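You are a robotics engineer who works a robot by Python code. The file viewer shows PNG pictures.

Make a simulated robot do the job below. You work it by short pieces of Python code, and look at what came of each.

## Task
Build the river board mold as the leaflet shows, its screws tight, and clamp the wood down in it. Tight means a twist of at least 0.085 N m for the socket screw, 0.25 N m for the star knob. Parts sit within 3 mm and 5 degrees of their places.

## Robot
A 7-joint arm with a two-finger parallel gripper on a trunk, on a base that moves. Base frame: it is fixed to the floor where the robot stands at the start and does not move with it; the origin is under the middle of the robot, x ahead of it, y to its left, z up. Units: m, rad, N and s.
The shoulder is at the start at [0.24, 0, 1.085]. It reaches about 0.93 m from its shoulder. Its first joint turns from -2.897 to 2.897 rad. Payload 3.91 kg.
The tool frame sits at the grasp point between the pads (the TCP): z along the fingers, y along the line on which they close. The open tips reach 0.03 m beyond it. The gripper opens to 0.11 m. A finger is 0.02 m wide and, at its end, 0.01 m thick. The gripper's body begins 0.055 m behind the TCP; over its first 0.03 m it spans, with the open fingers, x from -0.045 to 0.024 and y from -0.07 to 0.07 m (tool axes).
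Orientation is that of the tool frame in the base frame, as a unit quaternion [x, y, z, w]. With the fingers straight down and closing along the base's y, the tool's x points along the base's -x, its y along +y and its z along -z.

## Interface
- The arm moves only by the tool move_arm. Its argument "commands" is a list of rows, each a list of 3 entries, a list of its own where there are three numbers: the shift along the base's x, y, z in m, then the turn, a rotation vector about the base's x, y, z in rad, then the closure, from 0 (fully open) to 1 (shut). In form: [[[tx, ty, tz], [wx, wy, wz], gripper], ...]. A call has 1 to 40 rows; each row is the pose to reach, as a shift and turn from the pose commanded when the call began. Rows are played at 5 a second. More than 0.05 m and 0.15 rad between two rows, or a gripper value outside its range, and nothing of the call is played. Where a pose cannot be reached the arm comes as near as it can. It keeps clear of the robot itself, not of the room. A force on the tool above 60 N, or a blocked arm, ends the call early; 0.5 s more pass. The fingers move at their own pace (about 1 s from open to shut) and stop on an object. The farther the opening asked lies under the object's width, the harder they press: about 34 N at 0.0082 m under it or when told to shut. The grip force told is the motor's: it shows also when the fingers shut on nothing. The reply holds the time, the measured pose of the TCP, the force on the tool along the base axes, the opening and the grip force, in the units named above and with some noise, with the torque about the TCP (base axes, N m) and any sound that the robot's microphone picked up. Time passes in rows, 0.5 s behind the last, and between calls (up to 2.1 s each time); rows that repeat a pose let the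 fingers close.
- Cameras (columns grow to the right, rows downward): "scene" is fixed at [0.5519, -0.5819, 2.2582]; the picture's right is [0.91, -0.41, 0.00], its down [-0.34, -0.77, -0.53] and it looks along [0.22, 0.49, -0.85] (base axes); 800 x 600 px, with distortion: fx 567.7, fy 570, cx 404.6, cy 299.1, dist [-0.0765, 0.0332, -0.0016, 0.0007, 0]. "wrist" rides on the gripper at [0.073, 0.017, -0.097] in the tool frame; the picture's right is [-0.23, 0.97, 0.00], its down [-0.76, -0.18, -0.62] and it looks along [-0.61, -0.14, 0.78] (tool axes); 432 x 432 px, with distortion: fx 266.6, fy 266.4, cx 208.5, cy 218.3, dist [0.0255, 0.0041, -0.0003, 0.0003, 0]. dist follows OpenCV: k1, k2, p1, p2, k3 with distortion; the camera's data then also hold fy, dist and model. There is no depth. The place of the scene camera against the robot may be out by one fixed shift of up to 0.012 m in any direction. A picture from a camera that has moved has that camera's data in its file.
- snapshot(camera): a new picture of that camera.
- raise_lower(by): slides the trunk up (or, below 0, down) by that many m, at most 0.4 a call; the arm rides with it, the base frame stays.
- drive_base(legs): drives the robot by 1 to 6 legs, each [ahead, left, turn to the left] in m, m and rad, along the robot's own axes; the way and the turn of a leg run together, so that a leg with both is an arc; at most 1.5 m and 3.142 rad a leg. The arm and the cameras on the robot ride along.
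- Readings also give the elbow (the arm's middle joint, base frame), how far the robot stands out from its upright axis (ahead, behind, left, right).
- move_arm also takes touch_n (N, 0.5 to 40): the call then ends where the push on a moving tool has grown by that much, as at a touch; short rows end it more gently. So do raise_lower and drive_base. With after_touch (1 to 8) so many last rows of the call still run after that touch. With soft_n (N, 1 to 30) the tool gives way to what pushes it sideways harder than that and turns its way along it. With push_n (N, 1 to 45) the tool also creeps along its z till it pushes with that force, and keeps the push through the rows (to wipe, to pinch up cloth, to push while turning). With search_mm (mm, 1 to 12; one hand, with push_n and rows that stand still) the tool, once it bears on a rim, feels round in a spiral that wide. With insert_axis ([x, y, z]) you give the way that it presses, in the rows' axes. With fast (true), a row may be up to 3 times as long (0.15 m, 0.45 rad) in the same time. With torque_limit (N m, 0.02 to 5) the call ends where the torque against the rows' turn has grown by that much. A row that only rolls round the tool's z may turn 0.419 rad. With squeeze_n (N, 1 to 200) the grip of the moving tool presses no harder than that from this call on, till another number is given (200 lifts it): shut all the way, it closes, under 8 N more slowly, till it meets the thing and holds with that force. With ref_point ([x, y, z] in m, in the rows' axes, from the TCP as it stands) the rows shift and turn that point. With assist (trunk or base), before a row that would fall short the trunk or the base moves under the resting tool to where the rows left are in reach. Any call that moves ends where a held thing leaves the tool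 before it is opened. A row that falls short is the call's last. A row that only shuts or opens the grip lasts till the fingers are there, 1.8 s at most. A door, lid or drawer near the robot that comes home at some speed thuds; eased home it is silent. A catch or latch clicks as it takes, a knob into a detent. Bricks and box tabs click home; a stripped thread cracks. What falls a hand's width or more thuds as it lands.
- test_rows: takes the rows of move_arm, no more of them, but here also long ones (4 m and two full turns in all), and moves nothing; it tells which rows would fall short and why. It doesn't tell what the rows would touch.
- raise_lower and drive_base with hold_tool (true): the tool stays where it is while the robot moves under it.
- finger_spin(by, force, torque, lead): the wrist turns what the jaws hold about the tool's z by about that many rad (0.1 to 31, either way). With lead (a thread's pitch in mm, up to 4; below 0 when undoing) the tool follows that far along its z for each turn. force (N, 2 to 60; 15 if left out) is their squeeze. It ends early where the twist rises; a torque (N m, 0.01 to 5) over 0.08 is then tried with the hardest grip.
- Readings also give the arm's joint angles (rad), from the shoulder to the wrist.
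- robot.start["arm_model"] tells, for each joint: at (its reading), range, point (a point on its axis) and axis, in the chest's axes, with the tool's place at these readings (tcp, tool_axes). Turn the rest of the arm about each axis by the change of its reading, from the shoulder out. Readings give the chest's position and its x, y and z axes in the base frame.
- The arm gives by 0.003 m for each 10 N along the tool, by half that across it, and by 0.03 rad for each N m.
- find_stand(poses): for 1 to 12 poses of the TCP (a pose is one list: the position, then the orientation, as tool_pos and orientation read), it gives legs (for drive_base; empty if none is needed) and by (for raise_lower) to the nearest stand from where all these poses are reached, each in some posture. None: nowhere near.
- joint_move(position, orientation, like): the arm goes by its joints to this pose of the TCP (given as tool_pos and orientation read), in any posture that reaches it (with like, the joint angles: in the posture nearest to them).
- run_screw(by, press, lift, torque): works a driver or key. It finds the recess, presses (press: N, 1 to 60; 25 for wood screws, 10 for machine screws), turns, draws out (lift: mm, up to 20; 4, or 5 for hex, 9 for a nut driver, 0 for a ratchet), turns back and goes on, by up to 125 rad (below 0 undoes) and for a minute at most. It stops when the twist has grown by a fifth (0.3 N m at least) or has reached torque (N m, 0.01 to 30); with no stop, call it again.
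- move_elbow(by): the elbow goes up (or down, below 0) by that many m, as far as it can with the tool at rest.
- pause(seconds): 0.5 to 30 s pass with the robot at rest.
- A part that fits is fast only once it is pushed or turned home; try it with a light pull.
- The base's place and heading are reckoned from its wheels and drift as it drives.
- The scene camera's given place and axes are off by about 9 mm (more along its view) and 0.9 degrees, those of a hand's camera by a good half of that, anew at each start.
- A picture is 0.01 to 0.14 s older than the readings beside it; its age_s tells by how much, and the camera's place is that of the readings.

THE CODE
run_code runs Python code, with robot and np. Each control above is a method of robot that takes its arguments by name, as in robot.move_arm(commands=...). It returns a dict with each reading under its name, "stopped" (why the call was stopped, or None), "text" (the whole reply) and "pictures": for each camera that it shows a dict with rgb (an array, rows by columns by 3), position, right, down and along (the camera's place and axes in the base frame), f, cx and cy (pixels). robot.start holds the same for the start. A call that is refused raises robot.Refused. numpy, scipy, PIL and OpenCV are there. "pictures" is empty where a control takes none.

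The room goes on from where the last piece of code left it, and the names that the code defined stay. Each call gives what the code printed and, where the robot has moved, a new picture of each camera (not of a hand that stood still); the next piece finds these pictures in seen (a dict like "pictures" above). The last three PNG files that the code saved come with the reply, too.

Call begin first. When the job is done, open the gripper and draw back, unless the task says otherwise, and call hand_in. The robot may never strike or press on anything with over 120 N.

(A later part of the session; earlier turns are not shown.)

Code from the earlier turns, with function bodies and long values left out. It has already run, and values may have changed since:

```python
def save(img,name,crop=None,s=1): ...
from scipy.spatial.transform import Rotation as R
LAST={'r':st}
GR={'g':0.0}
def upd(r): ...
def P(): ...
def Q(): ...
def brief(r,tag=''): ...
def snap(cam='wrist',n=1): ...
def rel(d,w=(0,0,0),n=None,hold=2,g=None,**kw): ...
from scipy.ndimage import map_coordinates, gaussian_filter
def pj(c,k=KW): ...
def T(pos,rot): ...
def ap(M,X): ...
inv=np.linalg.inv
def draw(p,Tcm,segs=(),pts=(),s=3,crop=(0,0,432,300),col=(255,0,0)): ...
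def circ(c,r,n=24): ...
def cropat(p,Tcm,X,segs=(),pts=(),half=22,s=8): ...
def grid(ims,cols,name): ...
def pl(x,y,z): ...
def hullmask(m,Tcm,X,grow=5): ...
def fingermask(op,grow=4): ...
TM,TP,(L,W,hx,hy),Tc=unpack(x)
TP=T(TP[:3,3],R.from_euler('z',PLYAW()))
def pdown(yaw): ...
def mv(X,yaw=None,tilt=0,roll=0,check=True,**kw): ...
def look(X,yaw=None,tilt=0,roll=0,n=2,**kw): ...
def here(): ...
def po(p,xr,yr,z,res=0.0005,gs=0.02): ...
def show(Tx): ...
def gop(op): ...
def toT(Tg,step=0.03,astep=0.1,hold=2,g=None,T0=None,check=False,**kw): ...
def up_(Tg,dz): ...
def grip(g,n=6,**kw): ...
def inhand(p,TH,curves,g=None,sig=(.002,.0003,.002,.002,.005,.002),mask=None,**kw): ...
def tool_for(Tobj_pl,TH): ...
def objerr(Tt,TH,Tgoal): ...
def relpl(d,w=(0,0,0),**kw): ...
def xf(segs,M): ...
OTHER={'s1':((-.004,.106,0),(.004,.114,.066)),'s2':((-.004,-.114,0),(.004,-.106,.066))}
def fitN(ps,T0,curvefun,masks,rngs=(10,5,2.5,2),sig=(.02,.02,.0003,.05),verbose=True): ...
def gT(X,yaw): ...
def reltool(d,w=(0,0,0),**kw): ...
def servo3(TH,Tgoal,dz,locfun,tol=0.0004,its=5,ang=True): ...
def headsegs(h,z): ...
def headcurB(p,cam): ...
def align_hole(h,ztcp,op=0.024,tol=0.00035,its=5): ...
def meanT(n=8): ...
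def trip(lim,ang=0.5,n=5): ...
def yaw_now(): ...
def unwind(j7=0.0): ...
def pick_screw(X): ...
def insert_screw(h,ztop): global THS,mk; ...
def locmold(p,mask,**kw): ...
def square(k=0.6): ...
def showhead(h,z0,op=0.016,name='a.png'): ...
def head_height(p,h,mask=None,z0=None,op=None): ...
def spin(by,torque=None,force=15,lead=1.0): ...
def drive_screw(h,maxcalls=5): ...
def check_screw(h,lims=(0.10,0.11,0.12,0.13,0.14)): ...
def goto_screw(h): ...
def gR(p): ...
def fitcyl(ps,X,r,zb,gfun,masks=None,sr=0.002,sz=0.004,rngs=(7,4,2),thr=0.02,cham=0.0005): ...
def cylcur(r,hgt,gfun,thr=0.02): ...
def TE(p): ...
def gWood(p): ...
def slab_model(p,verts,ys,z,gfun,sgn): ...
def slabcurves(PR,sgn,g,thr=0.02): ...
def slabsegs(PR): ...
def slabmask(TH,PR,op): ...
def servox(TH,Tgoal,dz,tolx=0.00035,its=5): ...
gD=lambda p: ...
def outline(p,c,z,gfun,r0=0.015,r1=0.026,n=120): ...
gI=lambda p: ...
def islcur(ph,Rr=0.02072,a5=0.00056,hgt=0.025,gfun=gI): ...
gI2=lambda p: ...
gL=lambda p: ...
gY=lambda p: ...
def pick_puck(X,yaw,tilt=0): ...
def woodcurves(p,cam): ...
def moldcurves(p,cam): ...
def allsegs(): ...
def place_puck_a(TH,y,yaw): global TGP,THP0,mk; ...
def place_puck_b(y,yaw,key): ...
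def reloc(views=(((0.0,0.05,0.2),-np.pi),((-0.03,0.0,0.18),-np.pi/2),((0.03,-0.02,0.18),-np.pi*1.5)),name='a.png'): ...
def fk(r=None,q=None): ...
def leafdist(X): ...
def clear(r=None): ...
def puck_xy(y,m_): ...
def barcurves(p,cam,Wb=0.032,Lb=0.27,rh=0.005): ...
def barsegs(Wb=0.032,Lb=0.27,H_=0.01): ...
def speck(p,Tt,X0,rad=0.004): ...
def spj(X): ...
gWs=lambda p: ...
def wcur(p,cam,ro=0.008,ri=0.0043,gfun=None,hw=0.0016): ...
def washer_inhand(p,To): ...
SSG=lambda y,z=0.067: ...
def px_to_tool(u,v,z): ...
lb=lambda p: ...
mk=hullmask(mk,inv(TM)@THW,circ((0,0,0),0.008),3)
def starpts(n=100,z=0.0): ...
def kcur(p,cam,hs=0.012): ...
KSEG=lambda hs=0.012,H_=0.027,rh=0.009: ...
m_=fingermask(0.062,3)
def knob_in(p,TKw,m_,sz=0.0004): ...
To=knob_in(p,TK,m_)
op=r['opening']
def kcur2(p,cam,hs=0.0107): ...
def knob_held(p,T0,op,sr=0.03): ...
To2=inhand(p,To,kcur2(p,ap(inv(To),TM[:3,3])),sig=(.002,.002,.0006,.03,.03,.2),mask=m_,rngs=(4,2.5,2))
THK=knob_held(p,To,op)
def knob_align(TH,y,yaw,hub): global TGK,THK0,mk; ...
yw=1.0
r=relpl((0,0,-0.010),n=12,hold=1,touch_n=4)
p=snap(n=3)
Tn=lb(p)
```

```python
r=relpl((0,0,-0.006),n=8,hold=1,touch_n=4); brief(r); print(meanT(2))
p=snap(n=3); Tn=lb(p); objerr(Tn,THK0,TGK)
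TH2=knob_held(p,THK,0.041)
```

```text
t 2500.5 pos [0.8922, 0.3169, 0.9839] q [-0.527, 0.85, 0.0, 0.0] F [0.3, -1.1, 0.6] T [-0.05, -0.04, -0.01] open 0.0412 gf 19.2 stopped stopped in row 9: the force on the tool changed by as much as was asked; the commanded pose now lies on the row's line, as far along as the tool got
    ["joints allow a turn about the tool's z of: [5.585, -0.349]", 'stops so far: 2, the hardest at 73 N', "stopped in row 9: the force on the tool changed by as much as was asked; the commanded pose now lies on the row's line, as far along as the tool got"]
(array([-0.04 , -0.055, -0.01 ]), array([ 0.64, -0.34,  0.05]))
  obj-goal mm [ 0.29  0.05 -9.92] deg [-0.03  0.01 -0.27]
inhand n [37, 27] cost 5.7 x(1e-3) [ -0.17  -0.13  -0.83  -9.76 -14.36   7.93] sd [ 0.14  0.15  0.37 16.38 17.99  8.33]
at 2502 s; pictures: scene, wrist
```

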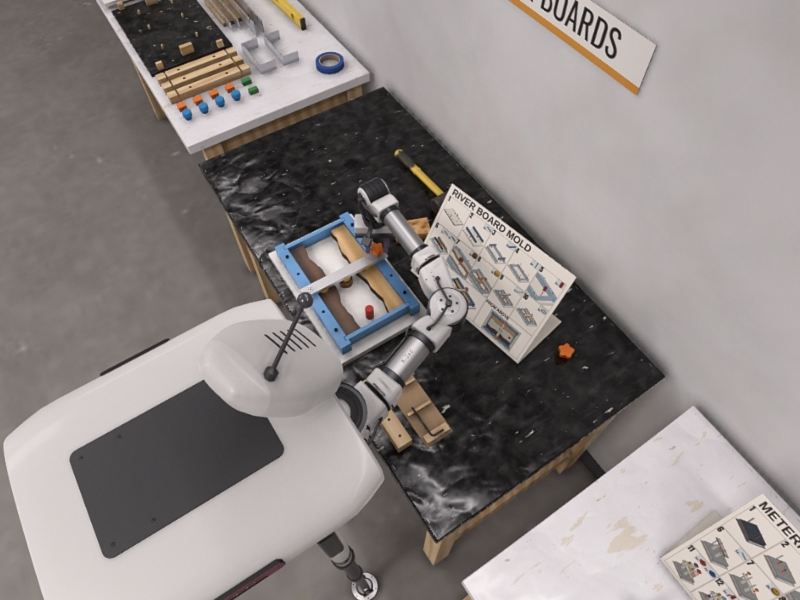

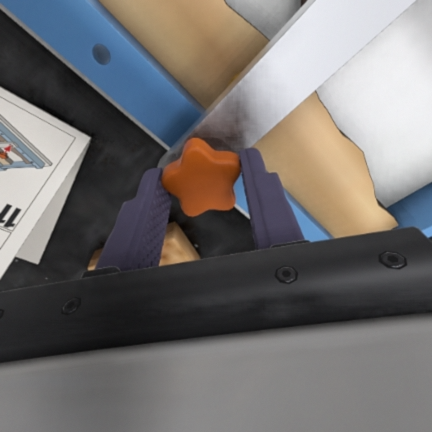

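```python
def turn(ang,dz=0.0,step=0.3,hold=1,**kw):
    n=int(np.ceil(abs(ang)/step)); zt=Q().apply((0,0,1))
    rows=[[list(map(float,zt*dz*(i+1)/n)),list(map(float,zt*ang*(i+1)/n)),float(GR['g'])] for i in range(n)]
    j0=LAST['r']['joint angles'][6]
    r=upd(robot.move_arm(commands=rows+[rows[-1]]*hold,**kw))
    print('turned',round(r['joint angles'][6]-j0,3),'F',r['contact_force'],'T',r['torque'],'z',here()[2].round(4),'open',r['opening'],r['stopped'],[l for l in r['text'].split('\n') if 'heard' in l or 'sound' in l]); return r
r=turn(np.radians(288),push_n=3,torque_limit=0.1)
print(meanT(2))
p=snap(n=3); Tn=lb(p); objerr(Tn,THK0,TGK)
TH2=knob_held(p,THK,0.041)
```

```text
turned 4.994 F [-1.0, -2.2, 2.6] T [0.0, 0.0, 0.03] z 0.1027 open 0.0412 None []
(array([-0.01 ,  0.005,  0.055]), array([-0.62, -2.87,  2.32]))
  obj-goal mm [  0.05   0.   -10.41] deg [-0.15  0.11 71.66]
inhand n [37, 27] cost 6.4 x(1e-3) [ -0.27  -0.35  -1.15  -2.71 -12.78   5.78] sd [ 0.14  0.16  0.38 16.42 17.77  8.37]
at 2506 s; pictures: scene, wrist
```

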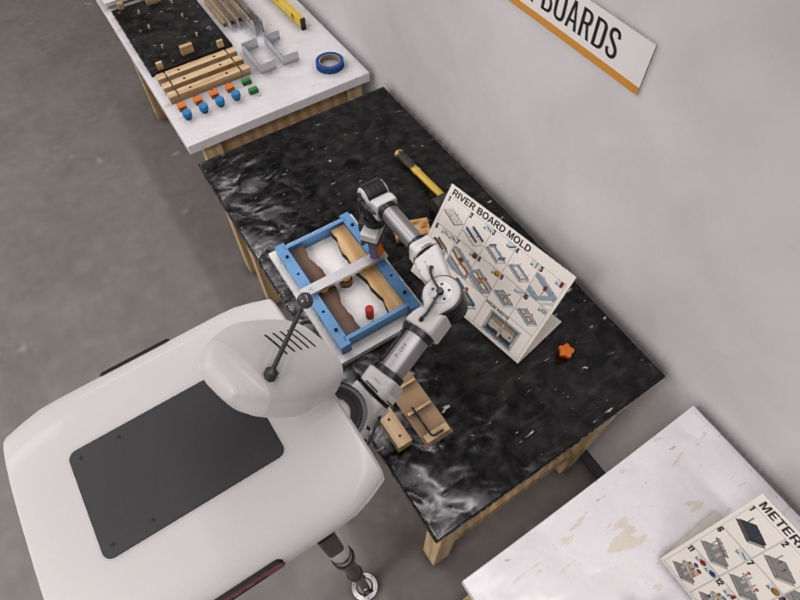

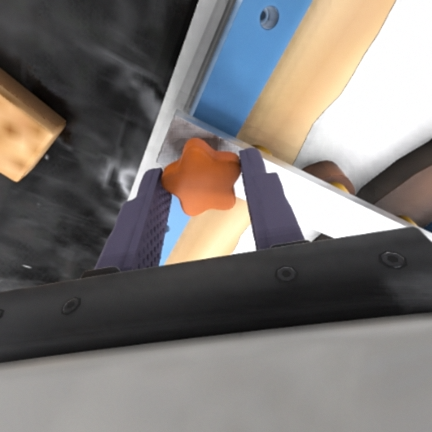

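```python
def knob_state(y,ph=None,op=0.056,zt=0.083,n=3):
    p=snap(n=n); m_=fingermask(op,3); sv=dict(OTHER)
    OTHER['kn']=((-.023,y-.023,0.054),(.023,y+.023,.087)); Tn=locmold(p,m_,rngs=(6,3,2),verbose=False); OTHER.clear(); OTHER.update(sv)
    best=None; g=gR(p)
    for a in (np.radians(np.arange(0,72,6)) if ph is None else [ph]):
        T0=inv(Tn)@T((0.0002,y,zt),R.from_euler('z',a)); X=starpts(100); t=np.arange(5)*20; 
        uv=pj(ap(inv(TM)@T0,X*0.9)); v=map_coordinates(g,[uv[:,1],uv[:,0]],order=1); far=(X[:,:2]@ap(inv(T0),TM[:3,3])[:2])<0.0
        sc_=np.minimum(v[far],np.percentile(v,50)).mean()
        if best is None or sc_>best[0]: best=(sc_,T0)
    T0=best[1]; cam=ap(inv(T0),TM[:3,3])
    To=inhand(p,T0,kcur2(p,cam),sig=(.0002,.0002,.003,.003,.003,.2),mask=m_,rngs=(6,3,2,2),verbose=False); M=Tn@To
    ph=np.arctan2(M[1,0],M[0,0]); print('knob top',(M[:3,3]*1000).round(2),'lobe',round(np.degrees(ph)%72,1),'| in tool',(To[:3,3]*1000).round(2),'lobe in tool',round(np.degrees(np.arctan2(To[1,0],To[0,0]))%72,1),'tilt',np.degrees(Tn[:2,2]).round(2))
    return p,Tn,To,M
def regrip(y,j7=-2.5,force=20):
    grip(gop(0.056),n=5)
    d=LAST['r']['joint angles'][6]-j7
    if abs(d)>0.2: turn(-d,step=0.4)
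    square(0.6)
    p,Tn,To,M=knob_state(y)
    a=np.arctan2(To[1,0],To[0,0]); da=(a+np.radians(18))%np.radians(36)-np.radians(18)
    o=To[:3,3]
    reltool((o[0],o[1],o[2]-0.0187),(0,0,da),n=2,hold=2)
    p,Tn,To,M=knob_state(y,zt=M[2,3]); o=To[:3,3]
    if np.abs(o[:2]).max()>0.0006: reltool((0.7*o[0],0.7*o[1],0),hold=2)
    r=grip(1.0,n=7,squeeze_n=force); return p,To,M
p,To,M=regrip(0.11)
save(cropat(p,inv(TM)@To,(0,0,0),KSEG(0.011),half=70,s=5),'a.png')
```

```text
t 2508.0 pos [0.8927, 0.3158, 0.9813] q [0.925, -0.379, -0.001, 0.001] F [1.3, -0.2, 0.5] T [-0.02, 0.0, 0.03] open 0.0561 gf 0.0 stopped None
    ['mean force: [-0.36, -0.53, 0.6]', "joints allow a turn about the tool's z of: [0.698, -5.411]", 'stops so far: 2, the hardest at 73 N']
turned -4.928 F [0.7, -1.1, 0.4] T [0.01, 0.01, -0.01] z 0.1009 open 0.0561 None []
knob top [  0.14 110.31  84.19] lobe 38.8 | in tool [-0.52  0.22 17.77] lobe in tool 68.1 tilt [ 0.09 -0.11]
knob top [  0.14 110.32  83.97] lobe 38.7 | in tool [ 0.83  0.03 19.09] lobe in tool 0.3 tilt [ 0.05 -0.11]
 t 2515.8 pos [0.8941, 0.3171, 0.9812] q [-0.527, 0.85, 0.0, -0.001] F [-0.3, -0.8, 0.4] T [-0.01, -0.01, 0.02] open 0.0407 gf 19.4 stopped None
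    ['mean force: [0.17, 0.14, -0.1]', "joints allow a turn about the tool's z of: [5.585, -0.349]", 'stops so far: 2, the hardest at 73 N']
at 2516 s; pictures: scene, wrist, a.png
```

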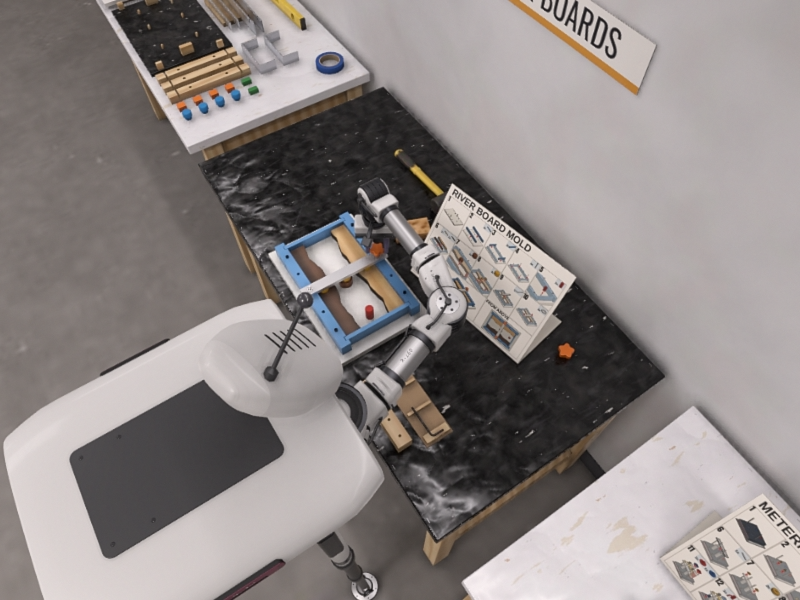

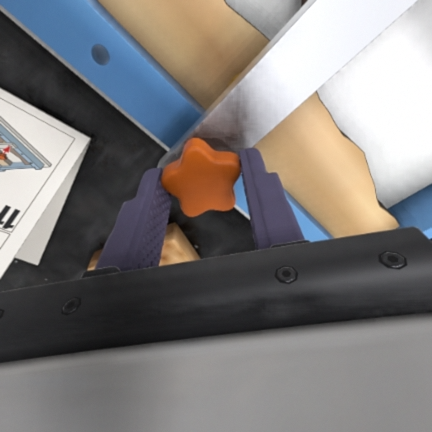

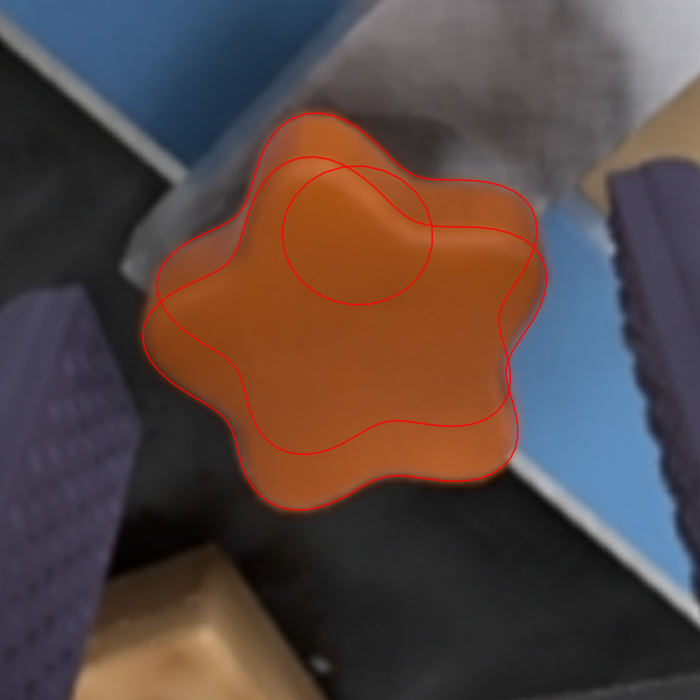

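```python
r=turn(np.radians(288),dz=0.001,torque_limit=0.08)
print(meanT(2))
z0=here()[2]
r=relpl((0,0,0.003),n=4,hold=1,touch_n=4); print('pull',r['stopped'],r['contact_force'],here()[2]-z0)
if not r['stopped']: print(meanT(2))
grip(gop(0.056),n=5)
turn(-np.radians(288),step=0.4)
p,Tn,To,M=knob_state(0.11)
```

```text
turned 4.995 F [-0.6, -2.9, -0.1] T [0.02, -0.03, 0.04] z 0.1004 open 0.0407 None []
(array([ 0.015, -0.015,  0.05 ]), array([-1.1 , -2.93, -0.01]))
pull stopped in row 5: the force on the tool changed by as much as was asked; the commanded pose now lies on the row's line, as far along as the tool got [-0.1, -0.6, 0.5] 0.0
 t 2524.6 pos [0.8926, 0.3164, 0.9798] q [0.925, -0.379, -0.001, -0.001] F [0.8, 1.4, -0.3] T [0.03, -0.03, 0.0] open 0.056 gf 0.0 stopped None
    ['mean force: [-0.14, -0.19, -0.22]', "joints allow a turn about the tool's z of: [0.698, -5.411]", 'stops so far: 2, the hardest at 73 N']
turned -4.992 F [-0.4, 0.1, 0.2] T [-0.02, 0.0, 0.02] z 0.1006 open 0.056 None []
knob top [  0.18 110.42  82.68] lobe 38.8 | in tool [-1.1  -0.23 19.31] lobe in tool 0.1 tilt [-0.38 -0.28]
at 2528 s; pictures: scene, wrist
```

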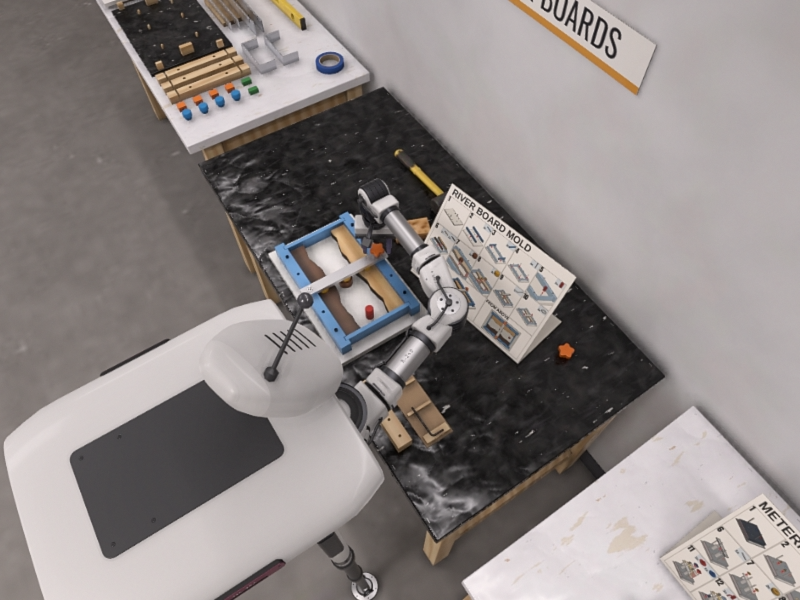

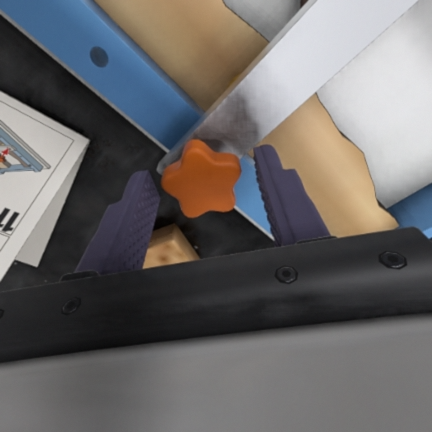

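```python
relpl((0,0,0.06),hold=0)
OTHER['kf']=((-.023,.087,0.054),(.023,.133,.085))
mv((0.1,0.07,0.17),-0.5); mv((0.35,0.03,0.17),-np.pi/2); mv((0.63,0.12,0.16),-np.pi/2-0.28)
yK=-np.pi/2-np.radians(16)
mv((0.62,0.30,0.13),yK,tilt=30); clear()
k1=look((0.575,0.375,0.085),yK,tilt=30,touch_n=6); clear()
save(k1['rgb'],'a.png',s=2); save(po(k1,(0.44,0.60),(0.31,0.47),0.007,0.0002,0.01),'b.png')
```

```text
clear of leaflet: upper arm 0.501 forearm axis 0.312 wrist axis 0.260 hand 0.141 | hand ymax 0.374 elbow [ 0.767 -0.076  0.219] wrist [0.719 0.272 0.308]
clear of leaflet: upper arm 0.427 forearm axis 0.235 wrist axis 0.190 hand 0.068 | hand ymax 0.449 elbow [ 0.716 -0.009  0.207] wrist [0.674 0.346 0.263]
at 2544 s; pictures: scene, wrist, a.png, b.png
```

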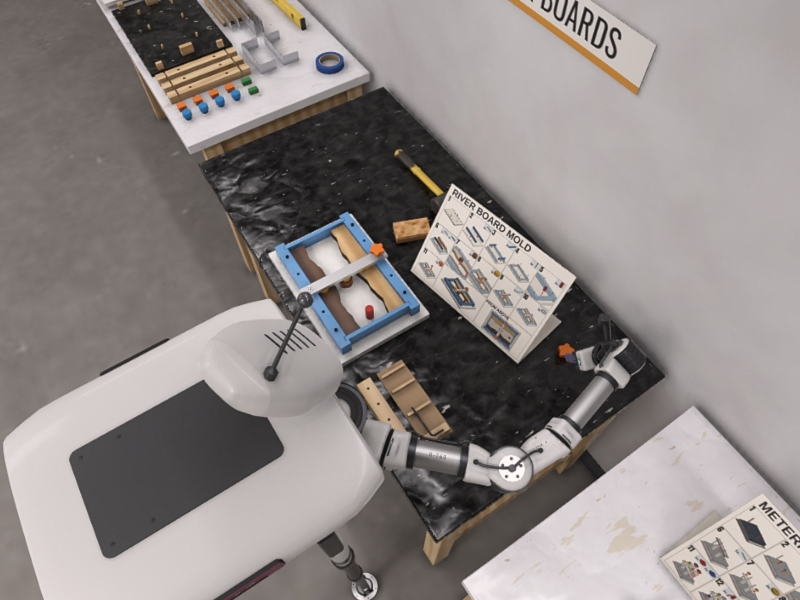

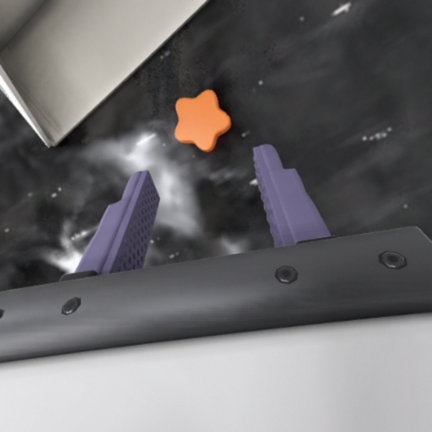

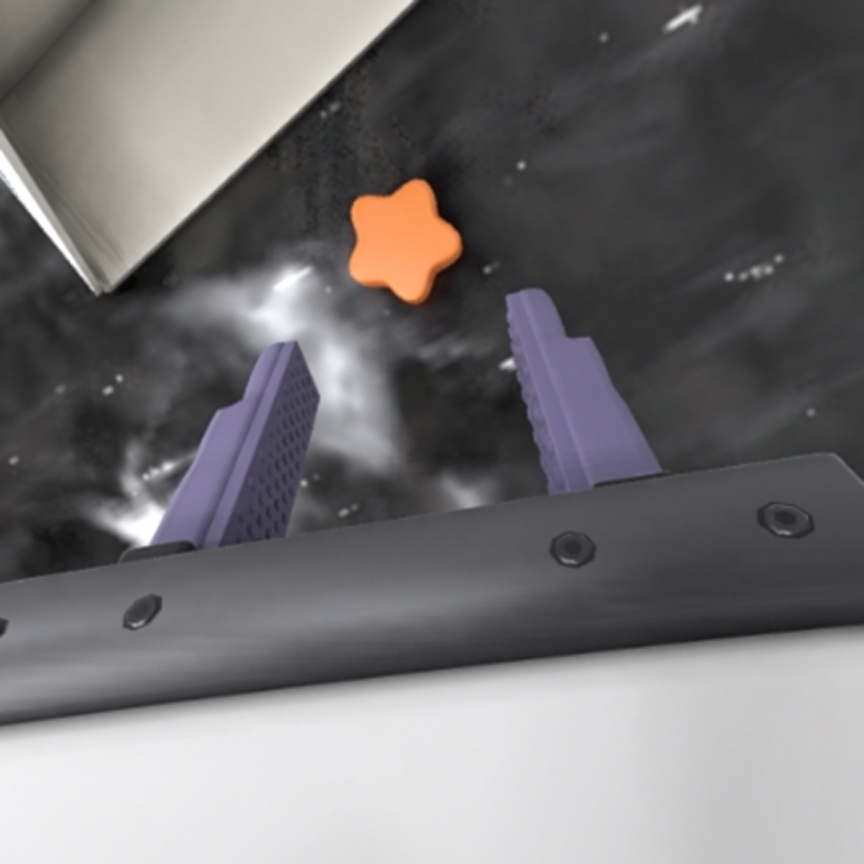

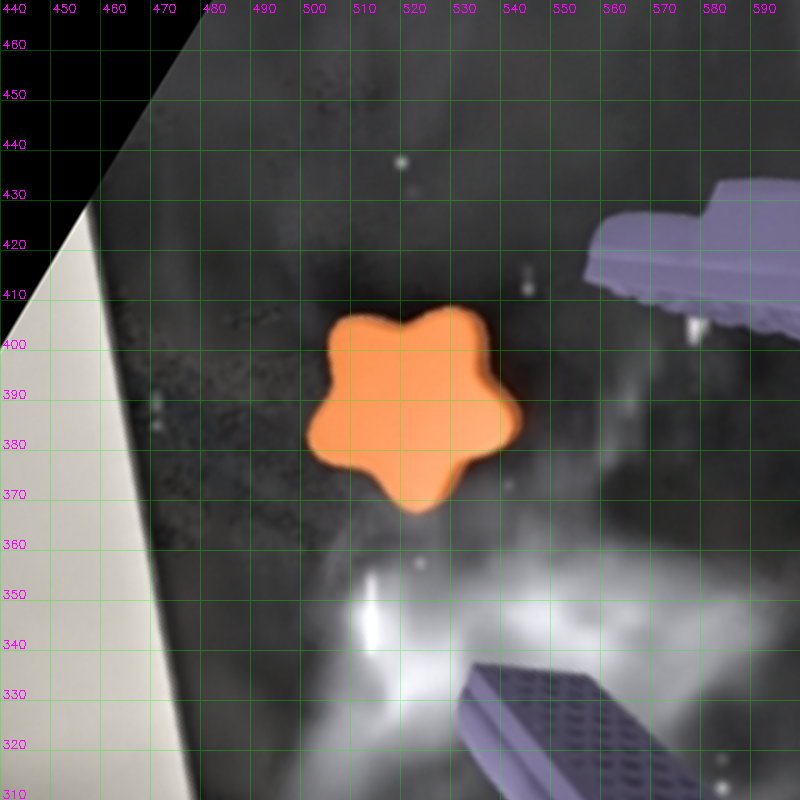

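```python
def kcur3(p,cam,hs=0.0107):
    X=starpts(); D=np.roll(X,-1,0)-np.roll(X,1,0); D/=np.linalg.norm(D,axis=1)[:,None]; N=np.c_[D[:,1],-D[:,0],0*D[:,0]]
    face=((cam-X)[:,:2]*N[:,:2]).sum(1)/cam[2]; a=face<=0; b=~a
    return [c_ for c_ in (dict(X=X[a]-[0,0,.0005],D=D[a],I=-N[a],sign=1,g=gR(p),thr=0.02),dict(X=X[b]-[0,0,hs],D=D[b],I=-N[b],sign=1,g=gR(p),thr=0.02)) if len(c_['X'])]
m_=fingermask(0.056,3)
TK=fitN([k1],TP@T((0.522,0.3892,0.007),R.from_euler('z',np.radians(273))),kcur3,[m_],rngs=(5,2.5,2),sig=(.003,.003,.0005,.1)); show(TK)
MK=inv(TP)@TK; phK=np.arctan2(MK[1,0],MK[0,0])%(2*np.pi); cl=phK-np.radians(198); al=cl-np.pi/2; print(np.degrees([phK,cl,al]))
yK=-np.pi/2+al
Rg=pdown(yK)*R.from_euler('y',np.radians(30))
Cc=MK[:3,3]+np.array([0.006*np.cos(al),0.006*np.sin(al),-0.0055])
Tg=T(pl(*Cc)-Rg.apply((0,0,0.020)),Rg)
back=lambda Tg,d:Tg@T((0,0,-d),R.identity())
toT(back(Tg,0.03),step=0.012,hold=2,touch_n=5); clear()
def knob_in3(p,TKw,m_):
    T0=inv(TE(p))@TKw; cam=ap(inv(T0),TM[:3,3])
    return inhand(p,T0,kcur3(p,cam),sig=(.002,.002,.0007,.002,.002,.05),mask=m_,rngs=(5,2.5,2),verbose=False)
p=snap(n=2); To=knob_in3(p,TK,m_); Tgoal_in=inv(Tg)@TK; d=To[:3,3]-Tgoal_in[:3,3]; print(d*1000)
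reltool((d[0],d[1],0),hold=1)
r=reltool((0,0,d[2]),n=6,hold=2,touch_n=4); print(r['stopped']); clear()
p=snap(n=2); To=knob_in3(p,TK,m_); print((To[:3,3]-Tgoal_in[:3,3])*1000,To.round(4))
save(cropat(p,inv(TM)@To,(0,0,0),KSEG(0.011),half=70,s=5),'a.png')
```

```text
fitN n [100] cost 13.2 shift mm [ 0.19 -0.75 -0.42] yaw 1.81 sd [0.46 0.48 0.43] 0.42
[521.26 388.97   6.58] [  0.     0.   -85.19]
[274.8081  76.8081 -13.1919]
clear of leaflet: upper arm 0.403 forearm axis 0.205 wrist axis 0.163 hand 0.054 | hand ymax 0.455 elbow [0.704 0.002 0.187] wrist [0.653 0.358 0.221]
[ 0.4729 -0.3695 31.0319]
None
clear of leaflet: upper arm 0.391 forearm axis 0.184 wrist axis 0.146 hand 0.051 | hand ymax 0.458 elbow [0.697 0.006 0.174] wrist [0.636 0.362 0.196]
[-1.275  -0.2468  0.249 ] [[-0.271  -0.8233  0.4987  0.0067]
 [-0.95    0.3123 -0.0007 -0.0002]
 [-0.1551 -0.474  -0.8668  0.0185]
 [ 0.      0.      0.      1.    ]]
at 2549 s; pictures: scene, wrist, a.png
```

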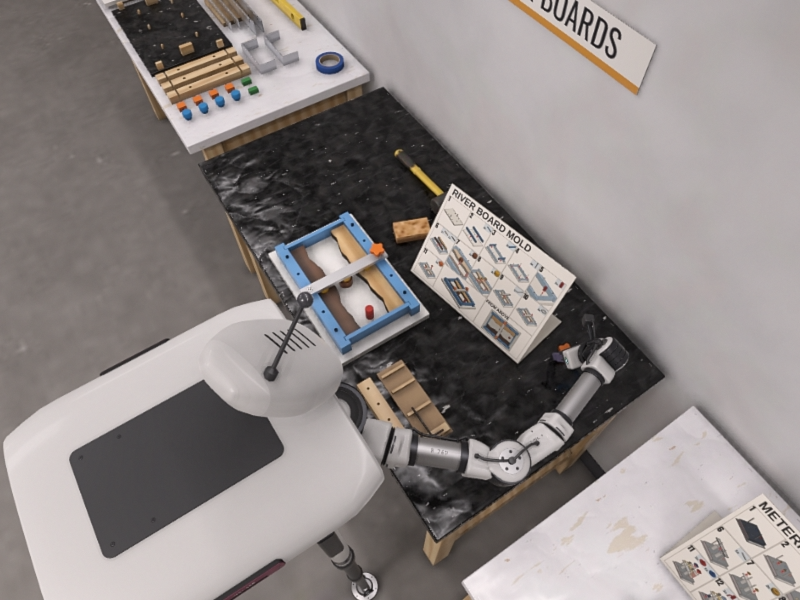

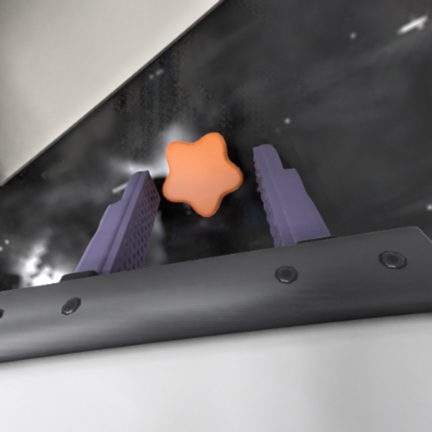

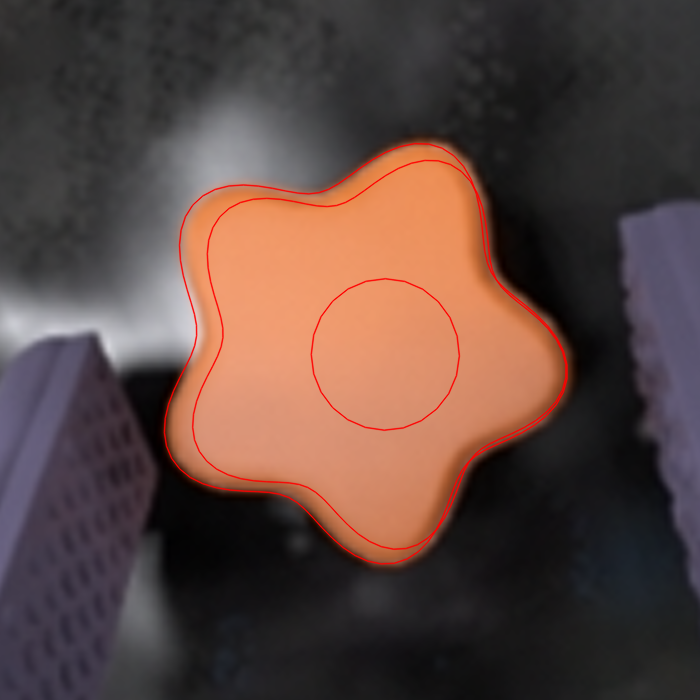

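```python
pb_=p
r=grip(1.0,n=7,squeeze_n=22); op=r['opening']
pg=snap(n=3); cam=ap(inv(To),TM[:3,3])
Tg_=inhand(pg,To,kcur3(pg,cam),sig=(.002,.002,.0005,.002,.002,.2),mask=fingermask(op+0.001,2),rngs=(5,2.5,2))
r=relpl((0.012,0,0.025),n=3,hold=2); brief(r)
p=snap(n=3)
THK=inhand(p,Tg_,kcur3(p,cam),sig=(.002,.002,.0005,.002,.002,.2),mask=fingermask(op+0.001,2),rngs=(5,2.5,2)); print(THK.round(4))
grid([cropat(q,inv(TM)@To,(0,0,0),KSEG(0.011),half=55,s=5) for q in(pb_,pg,p)],3,'a.png')
mv((0.62,0.32,0.11),yK,tilt=30); clear()
mv((0.60,0.10,0.17),yK,tilt=30); clear()
```

```text
t 2551.4 pos [1.2264, -0.1848, 0.8966] q [0.722, 0.642, 0.193, -0.172] F [-0.4, 0.3, 0.3] T [-0.04, 0.02, -0.02] open 0.0408 gf 19.9 stopped None
    ['mean force: [0.0, -0.08, -0.04]', "joints allow a turn about the tool's z of: [4.538, -1.92]", 'stops so far: 2, the hardest at 73 N']
inhand n [59, 13] cost 5.8 x(1e-3) [ 0.   -0.18  0.46 -0.22 -0.37 -1.29] sd [0.06 0.06 0.31 1.99 1.99 4.79]
 t 2552.7 pos [1.2277, -0.1972, 0.9217] q [0.722, 0.642, 0.193, -0.172] F [-0.5, -0.3, -0.1] T [-0.02, 0.0, -0.01] open 0.0408 gf 20.3 stopped None
    ['mean force: [-0.17, -0.38, -0.35]', "joints allow a turn about the tool's z of: [4.538, -1.92]", 'stops so far: 2, the hardest at 73 N']
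inhand n [59, 13] cost 5.0 x(1e-3) [-0.03 -0.05  0.11 -0.21 -0.4  -2.3 ] sd [0.06 0.06 0.31 1.99 1.98 4.74]
[[-0.2676 -0.8245  0.4986  0.0071]
 [-0.9511  0.3088  0.0001 -0.0003]
 [-0.1541 -0.4742 -0.8669  0.0181]
 [ 0.      0.      0.      1.    ]]
clear of leaflet: upper arm 0.481 forearm axis 0.297 wrist axis 0.247 hand 0.128 | hand ymax 0.395 elbow [ 0.754 -0.056  0.213] wrist [0.719 0.296 0.289]
clear of leaflet: upper arm 0.563 forearm axis 0.425 wrist axis 0.373 hand 0.208 | hand ymax 0.173 elbow [ 0.817 -0.239  0.208] wrist [0.703 0.075 0.346]
at 2557 s; pictures: scene, wrist, a.png
```

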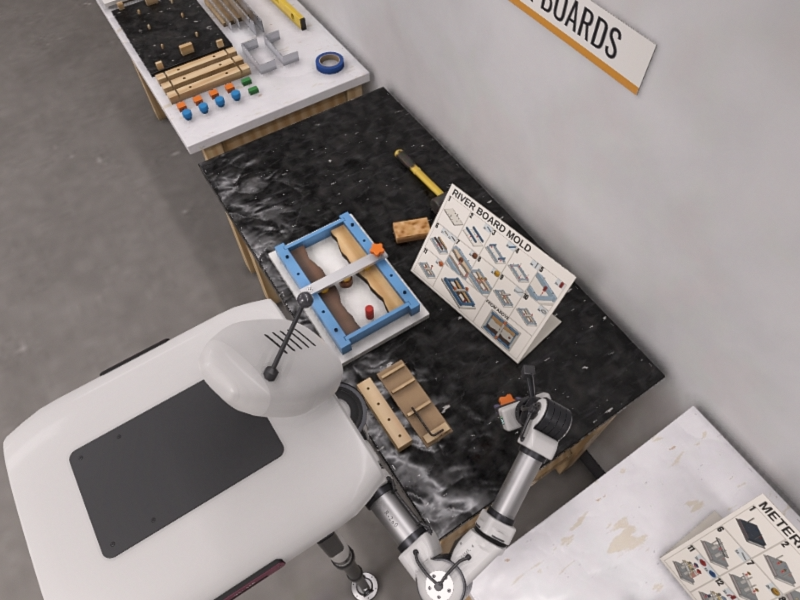

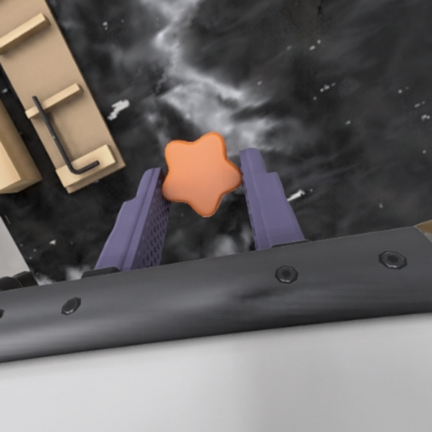

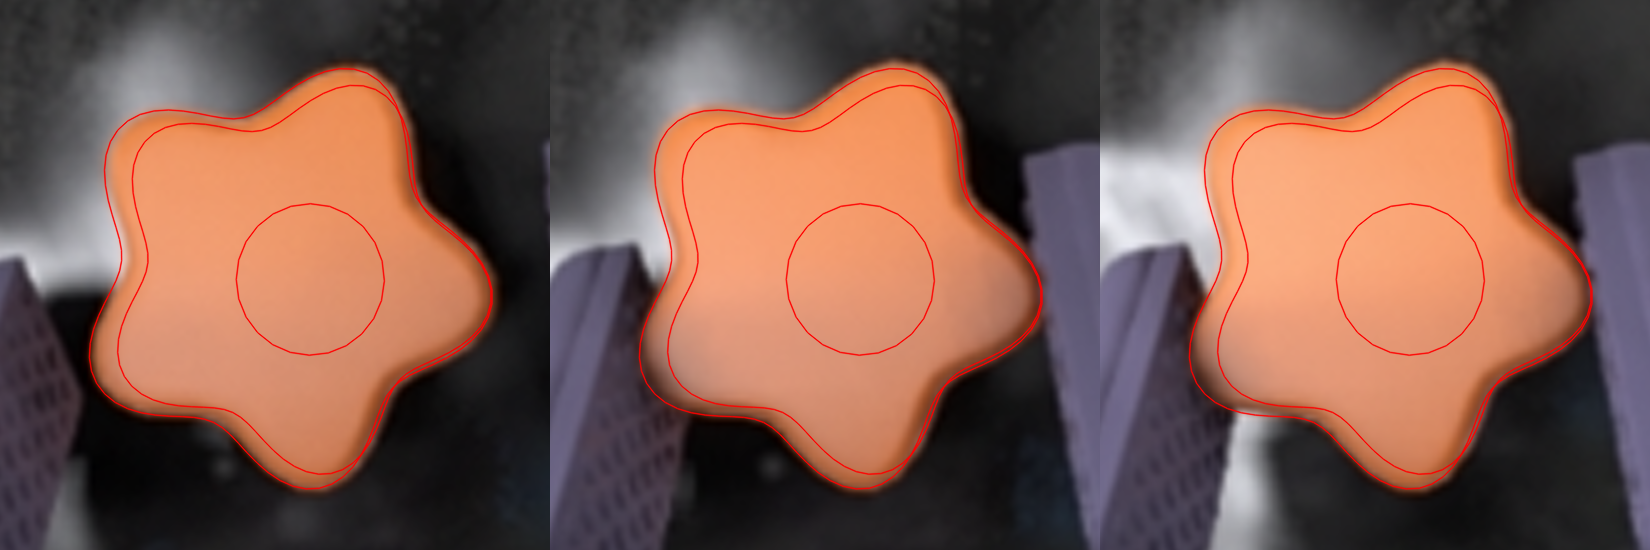

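```python
mv((0.35,0.03,0.18),-np.pi*0.8,tilt=30); mv((0.12,-0.06,0.18),-np.pi,tilt=30); mv((0.0,-0.125,0.16),-np.pi,tilt=30,hold=1)
print(LAST['r']['joint angles'],fk().round(3))
Rg=pdown(-np.pi)*R.from_euler('y',np.radians(29.9))
mk=hullmask(fingermask(0.042,3),inv(TM)@THK,np.vstack([circ((0,0,0),0.023),circ((0,0,-0.012),0.023),circ((0,0,-0.027),0.01)]),4)
THK0=T(ap(THK,(0,0,-0.027)),R.identity()); THK0[:3,:3]=Rg.inv().as_matrix()@TP[:3,:3]; print(THK0[:3,3])
TGK=T((0.0002,-0.11,0.069),R.identity())
toT(up_(tool_for(TGK,THK0),0.015),hold=2,step=0.015,touch_n=5)
toT(up_(tool_for(TGK,THK0),0.005),hold=2,step=0.01,touch_n=4)
p,Tn=servo3(THK0,TGK,0.004,lambda p:locmold(p,mk,rngs=(6,3,2)),tol=0.0004,its=5,ang=False)
save(draw(p,inv(TP@Tn@TM)@TP,allsegs()+xf(KSEG(0.011),Tn@THK),s=3),'a.png')
```

```text
Traceback (most recent call last):
  File "code186", line 1, in <module>
    mv((0.35,0.03,0.18),-np.pi*0.8,tilt=30); mv((0.12,-0.06,0.18),-np.pi,tilt=30); mv((0.0,-0.125,0.16),-np.pi,tilt=30,hold=1)
    ~~^^^^^^^^^^^^^^^^^^^^^^^^^^^^^^^^^^^^^
  File "code24", line 49, in mv
    if not t.startswith('every'): raise RuntimeError('unreachable %s: %s'%(X,t))
                                  ^^^^^^^^^^^^^^^^^^^^^^^^^^^^^^^^^^^^^^^^^^^^^^
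RuntimeError: unreachable (0.35, 0.03, 0.18): would fall short: row 8, 9 (row 8: joint 4 at its end (1 is at the shoulder); short by 0.029 m and 0.07 rad; the last pose is in reach with the trunk moved by -0.05 m; with assist the robot looks for a place from which the rows are in reach)
at 2557 s; pictures: scene, wrist
```

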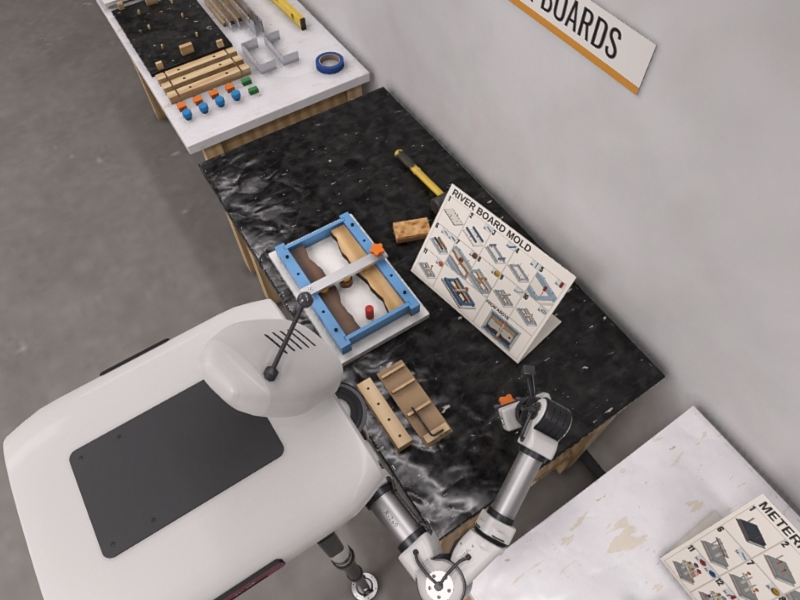

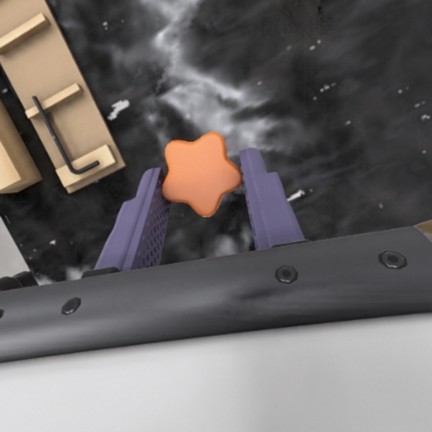

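```python
mv((0.58,0.08,0.17),-np.pi*0.75); mv((0.35,0.05,0.18),-np.pi); mv((0.08,-0.05,0.18),-np.pi); mv((0.0,-0.125,0.16),-np.pi,tilt=30,hold=1)
print(LAST['r']['joint angles'],fk().round(3))
Rg=pdown(-np.pi)*R.from_euler('y',np.radians(29.9))
mk=hullmask(fingermask(0.042,3),inv(TM)@THK,np.vstack([circ((0,0,0),0.023),circ((0,0,-0.012),0.023),circ((0,0,-0.027),0.01)]),4)
p=snap(n=3); THK=inhand(p,THK,kcur3(p,cam),sig=(.002,.002,.0003,.002,.002,.2),mask=fingermask(op+0.001,2),rngs=(5,2.5,2))
THK0=T(ap(THK,(0,0,-0.027)),R.identity()); THK0[:3,:3]=Rg.inv().as_matrix()@TP[:3,:3]; print(THK0[:3,3])
TGK=T((0.0002,-0.11,0.069),R.identity())
toT(up_(tool_for(TGK,THK0),0.015),hold=2,step=0.015,touch_n=5)
toT(up_(tool_for(TGK,THK0),0.005),hold=2,step=0.01,touch_n=4)
p,Tn=servo3(THK0,TGK,0.004,lambda p:locmold(p,mk,rngs=(6,3,2)),tol=0.0004,its=5,ang=False)
save(draw(p,inv(TP@Tn@TM)@TP,allsegs()+xf(KSEG(0.011),Tn@THK),s=3),'a.png')
```

```text
[-0.471, 2.068, -1.585, 1.918, -1.471, 1.763, 2.351] [[ 0.454 -0.26   0.313]
 [ 0.454 -0.26   0.213]
 [ 0.41  -0.176  0.265]
 [ 0.275  0.004  0.384]
 [ 0.171 -0.056  0.38 ]
 [ 0.    -0.226  0.337]
 [ 0.    -0.191  0.277]
 [-0.001 -0.125  0.159]]
inhand n [59, 13] cost 9.3 x(1e-3) [ 0.01 -0.02 -0.25 -0.35 -0.62  4.72] sd [0.06 0.06 0.24 1.99 1.99 4.97]
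[-0.0064 -0.0003  0.0417]
locate n [47, 0, 0, 0, 0, 0, 0, 0, 0, 0, 43, 46, 0, 0, 14, 8, 0, 0, 0, 69] cost 18.3 x(1e-3) [-1.35 -0.53  0.12  1.35 -2.5  -0.79] sd [0.12 0.13 0.14 0.95 1.02 0.58]
  obj-goal mm [-0.06 -1.42  1.65] deg [ 0.24 -0.02  0.16]
locate n [47, 0, 0, 0, 0, 0, 0, 0, 0, 0, 42, 46, 0, 0, 14, 8, 0, 0, 0, 68] cost 13.3 x(1e-3) [ 0.19 -0.11  0.11  1.3  -1.85 -0.5 ] sd [0.12 0.13 0.14 0.94 1.02 0.58]
  obj-goal mm [ 0.87 -0.11  0.47] deg [ 0.17 -0.08  0.14]
locate n [48, 0, 0, 0, 0, 0, 0, 0, 0, 0, 43, 46, 0, 0, 14, 6, 0, 0, 0, 69] cost 12.5 x(1e-3) [-0.62  0.41 -0.26  1.22 -1.81 -0.66] sd [0.12 0.13 0.15 0.94 1.02 0.58]
  obj-goal mm [0.09 0.5  0.38] deg [ 0.12 -0.07  0.14]
locate n [47, 0, 0, 0, 0, 0, 0, 0, 0, 0, 43, 46, 0, 0, 14, 6, 0, 0, 0, 69] cost 11.9 x(1e-3) [-0.6   0.33 -0.27  1.16 -1.78 -0.69] sd [0.12 0.13 0.15 0.94 1.02 0.58]
  obj-goal mm [0.12 0.5  0.39] deg [ 0.12 -0.07  0.14]
locate n [48, 0, 0, 0, 0, 0, 0, 0, 0, 0, 43, 46, 0, 0, 14, 6, 0, 0, 0, 69] cost 11.4 x(1e-3) [-0.6   0.37 -0.29  1.11 -1.72 -0.77] sd [0.12 0.13 0.15 0.94 1.02 0.58]
  obj-goal mm [0.1  0.49 0.41] deg [ 0.13 -0.08  0.14]
at 2571 s; pictures: scene, wrist, a.png
```

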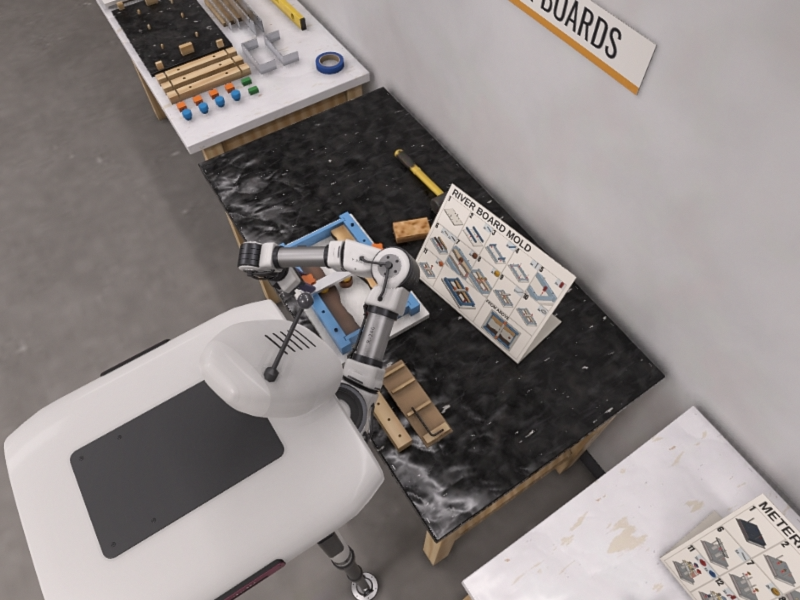

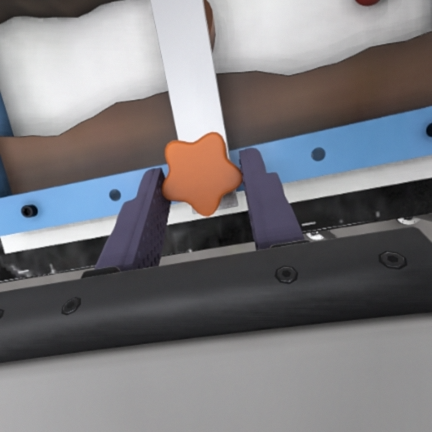

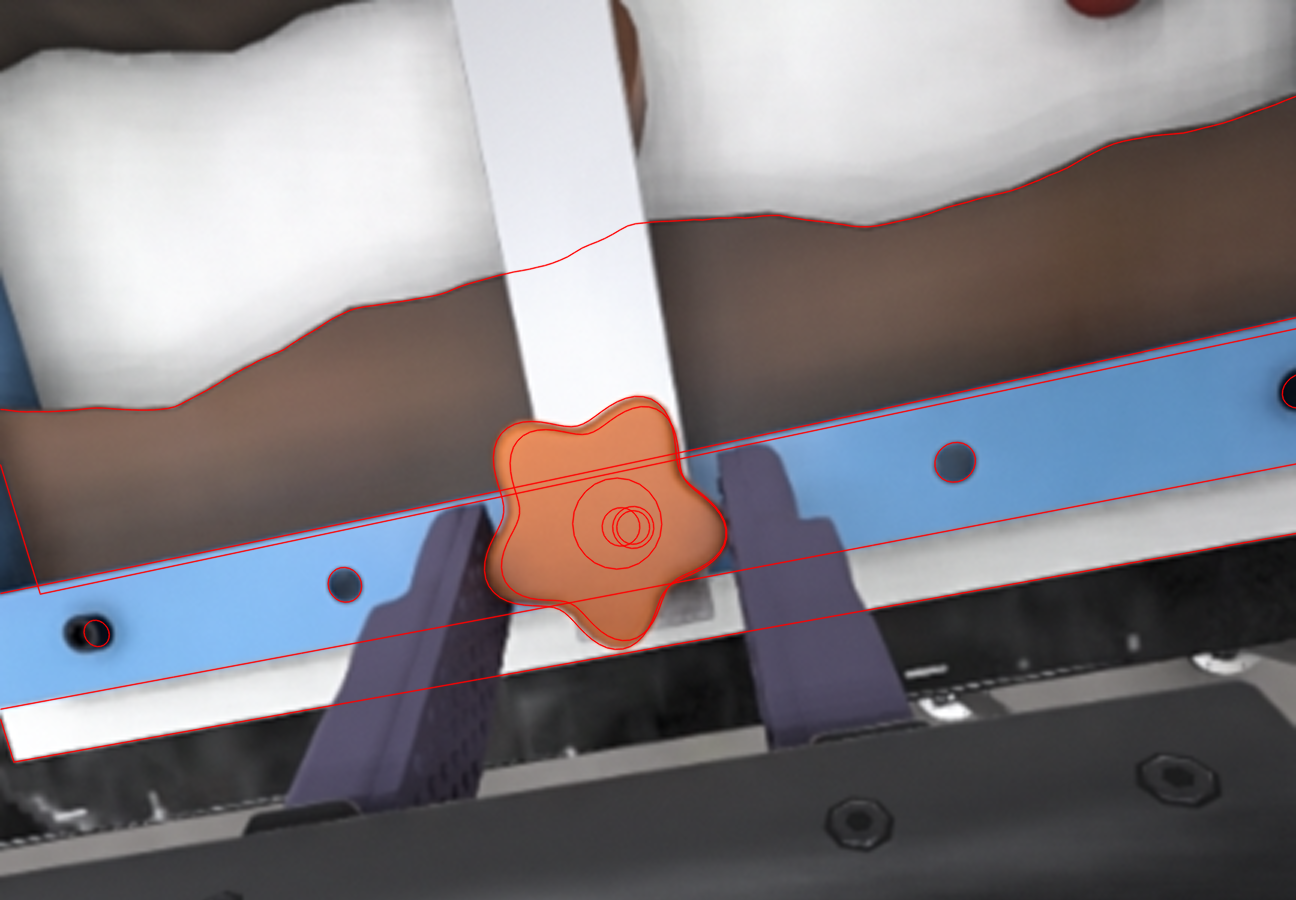

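```python
r=relpl((0,-0.0004,-0.009),n=11,hold=1,touch_n=3); print(r['stopped'],r['contact_force'])
p=snap(n=3); Tn=lb(p); objerr(Tn,THK0,TGK)
if not r['stopped']:
    r=relpl((0,0,-0.008),n=10,hold=1,touch_n=4); print(r['stopped'],r['contact_force'])
    p=snap(n=3); Tn=lb(p); objerr(Tn,THK0,TGK)
print(meanT(2))
TH2=inhand(p,THK,kcur3(p,cam),sig=(.002,.002,.0003,.002,.002,.2),mask=fingermask(op+0.001,2),rngs=(5,2.5,2))
```

```text
None [-0.7, -0.3, 0.1]
  obj-goal mm [-0.15 -0.18 -4.81] deg [ 0.12 -0.05  0.13]
stopped in row 10: the force on the tool changed by as much as was asked; the commanded pose now lies on the row's line, as far along as the tool got [0.4, 0.2, 0.1]
  obj-goal mm [ -0.11   0.3  -10.59] deg [ 0.14 -0.03  0.13]
(array([ 0.03, -0.01,  0.  ]), array([2.16, 0.95, 0.54]))
inhand n [59, 13] cost 7.3 x(1e-3) [-0.07 -0.09 -0.32 -0.39 -0.46 -0.43] sd [0.06 0.06 0.24 1.99 1.98 4.92]
at 2577 s; pictures: scene, wrist
```

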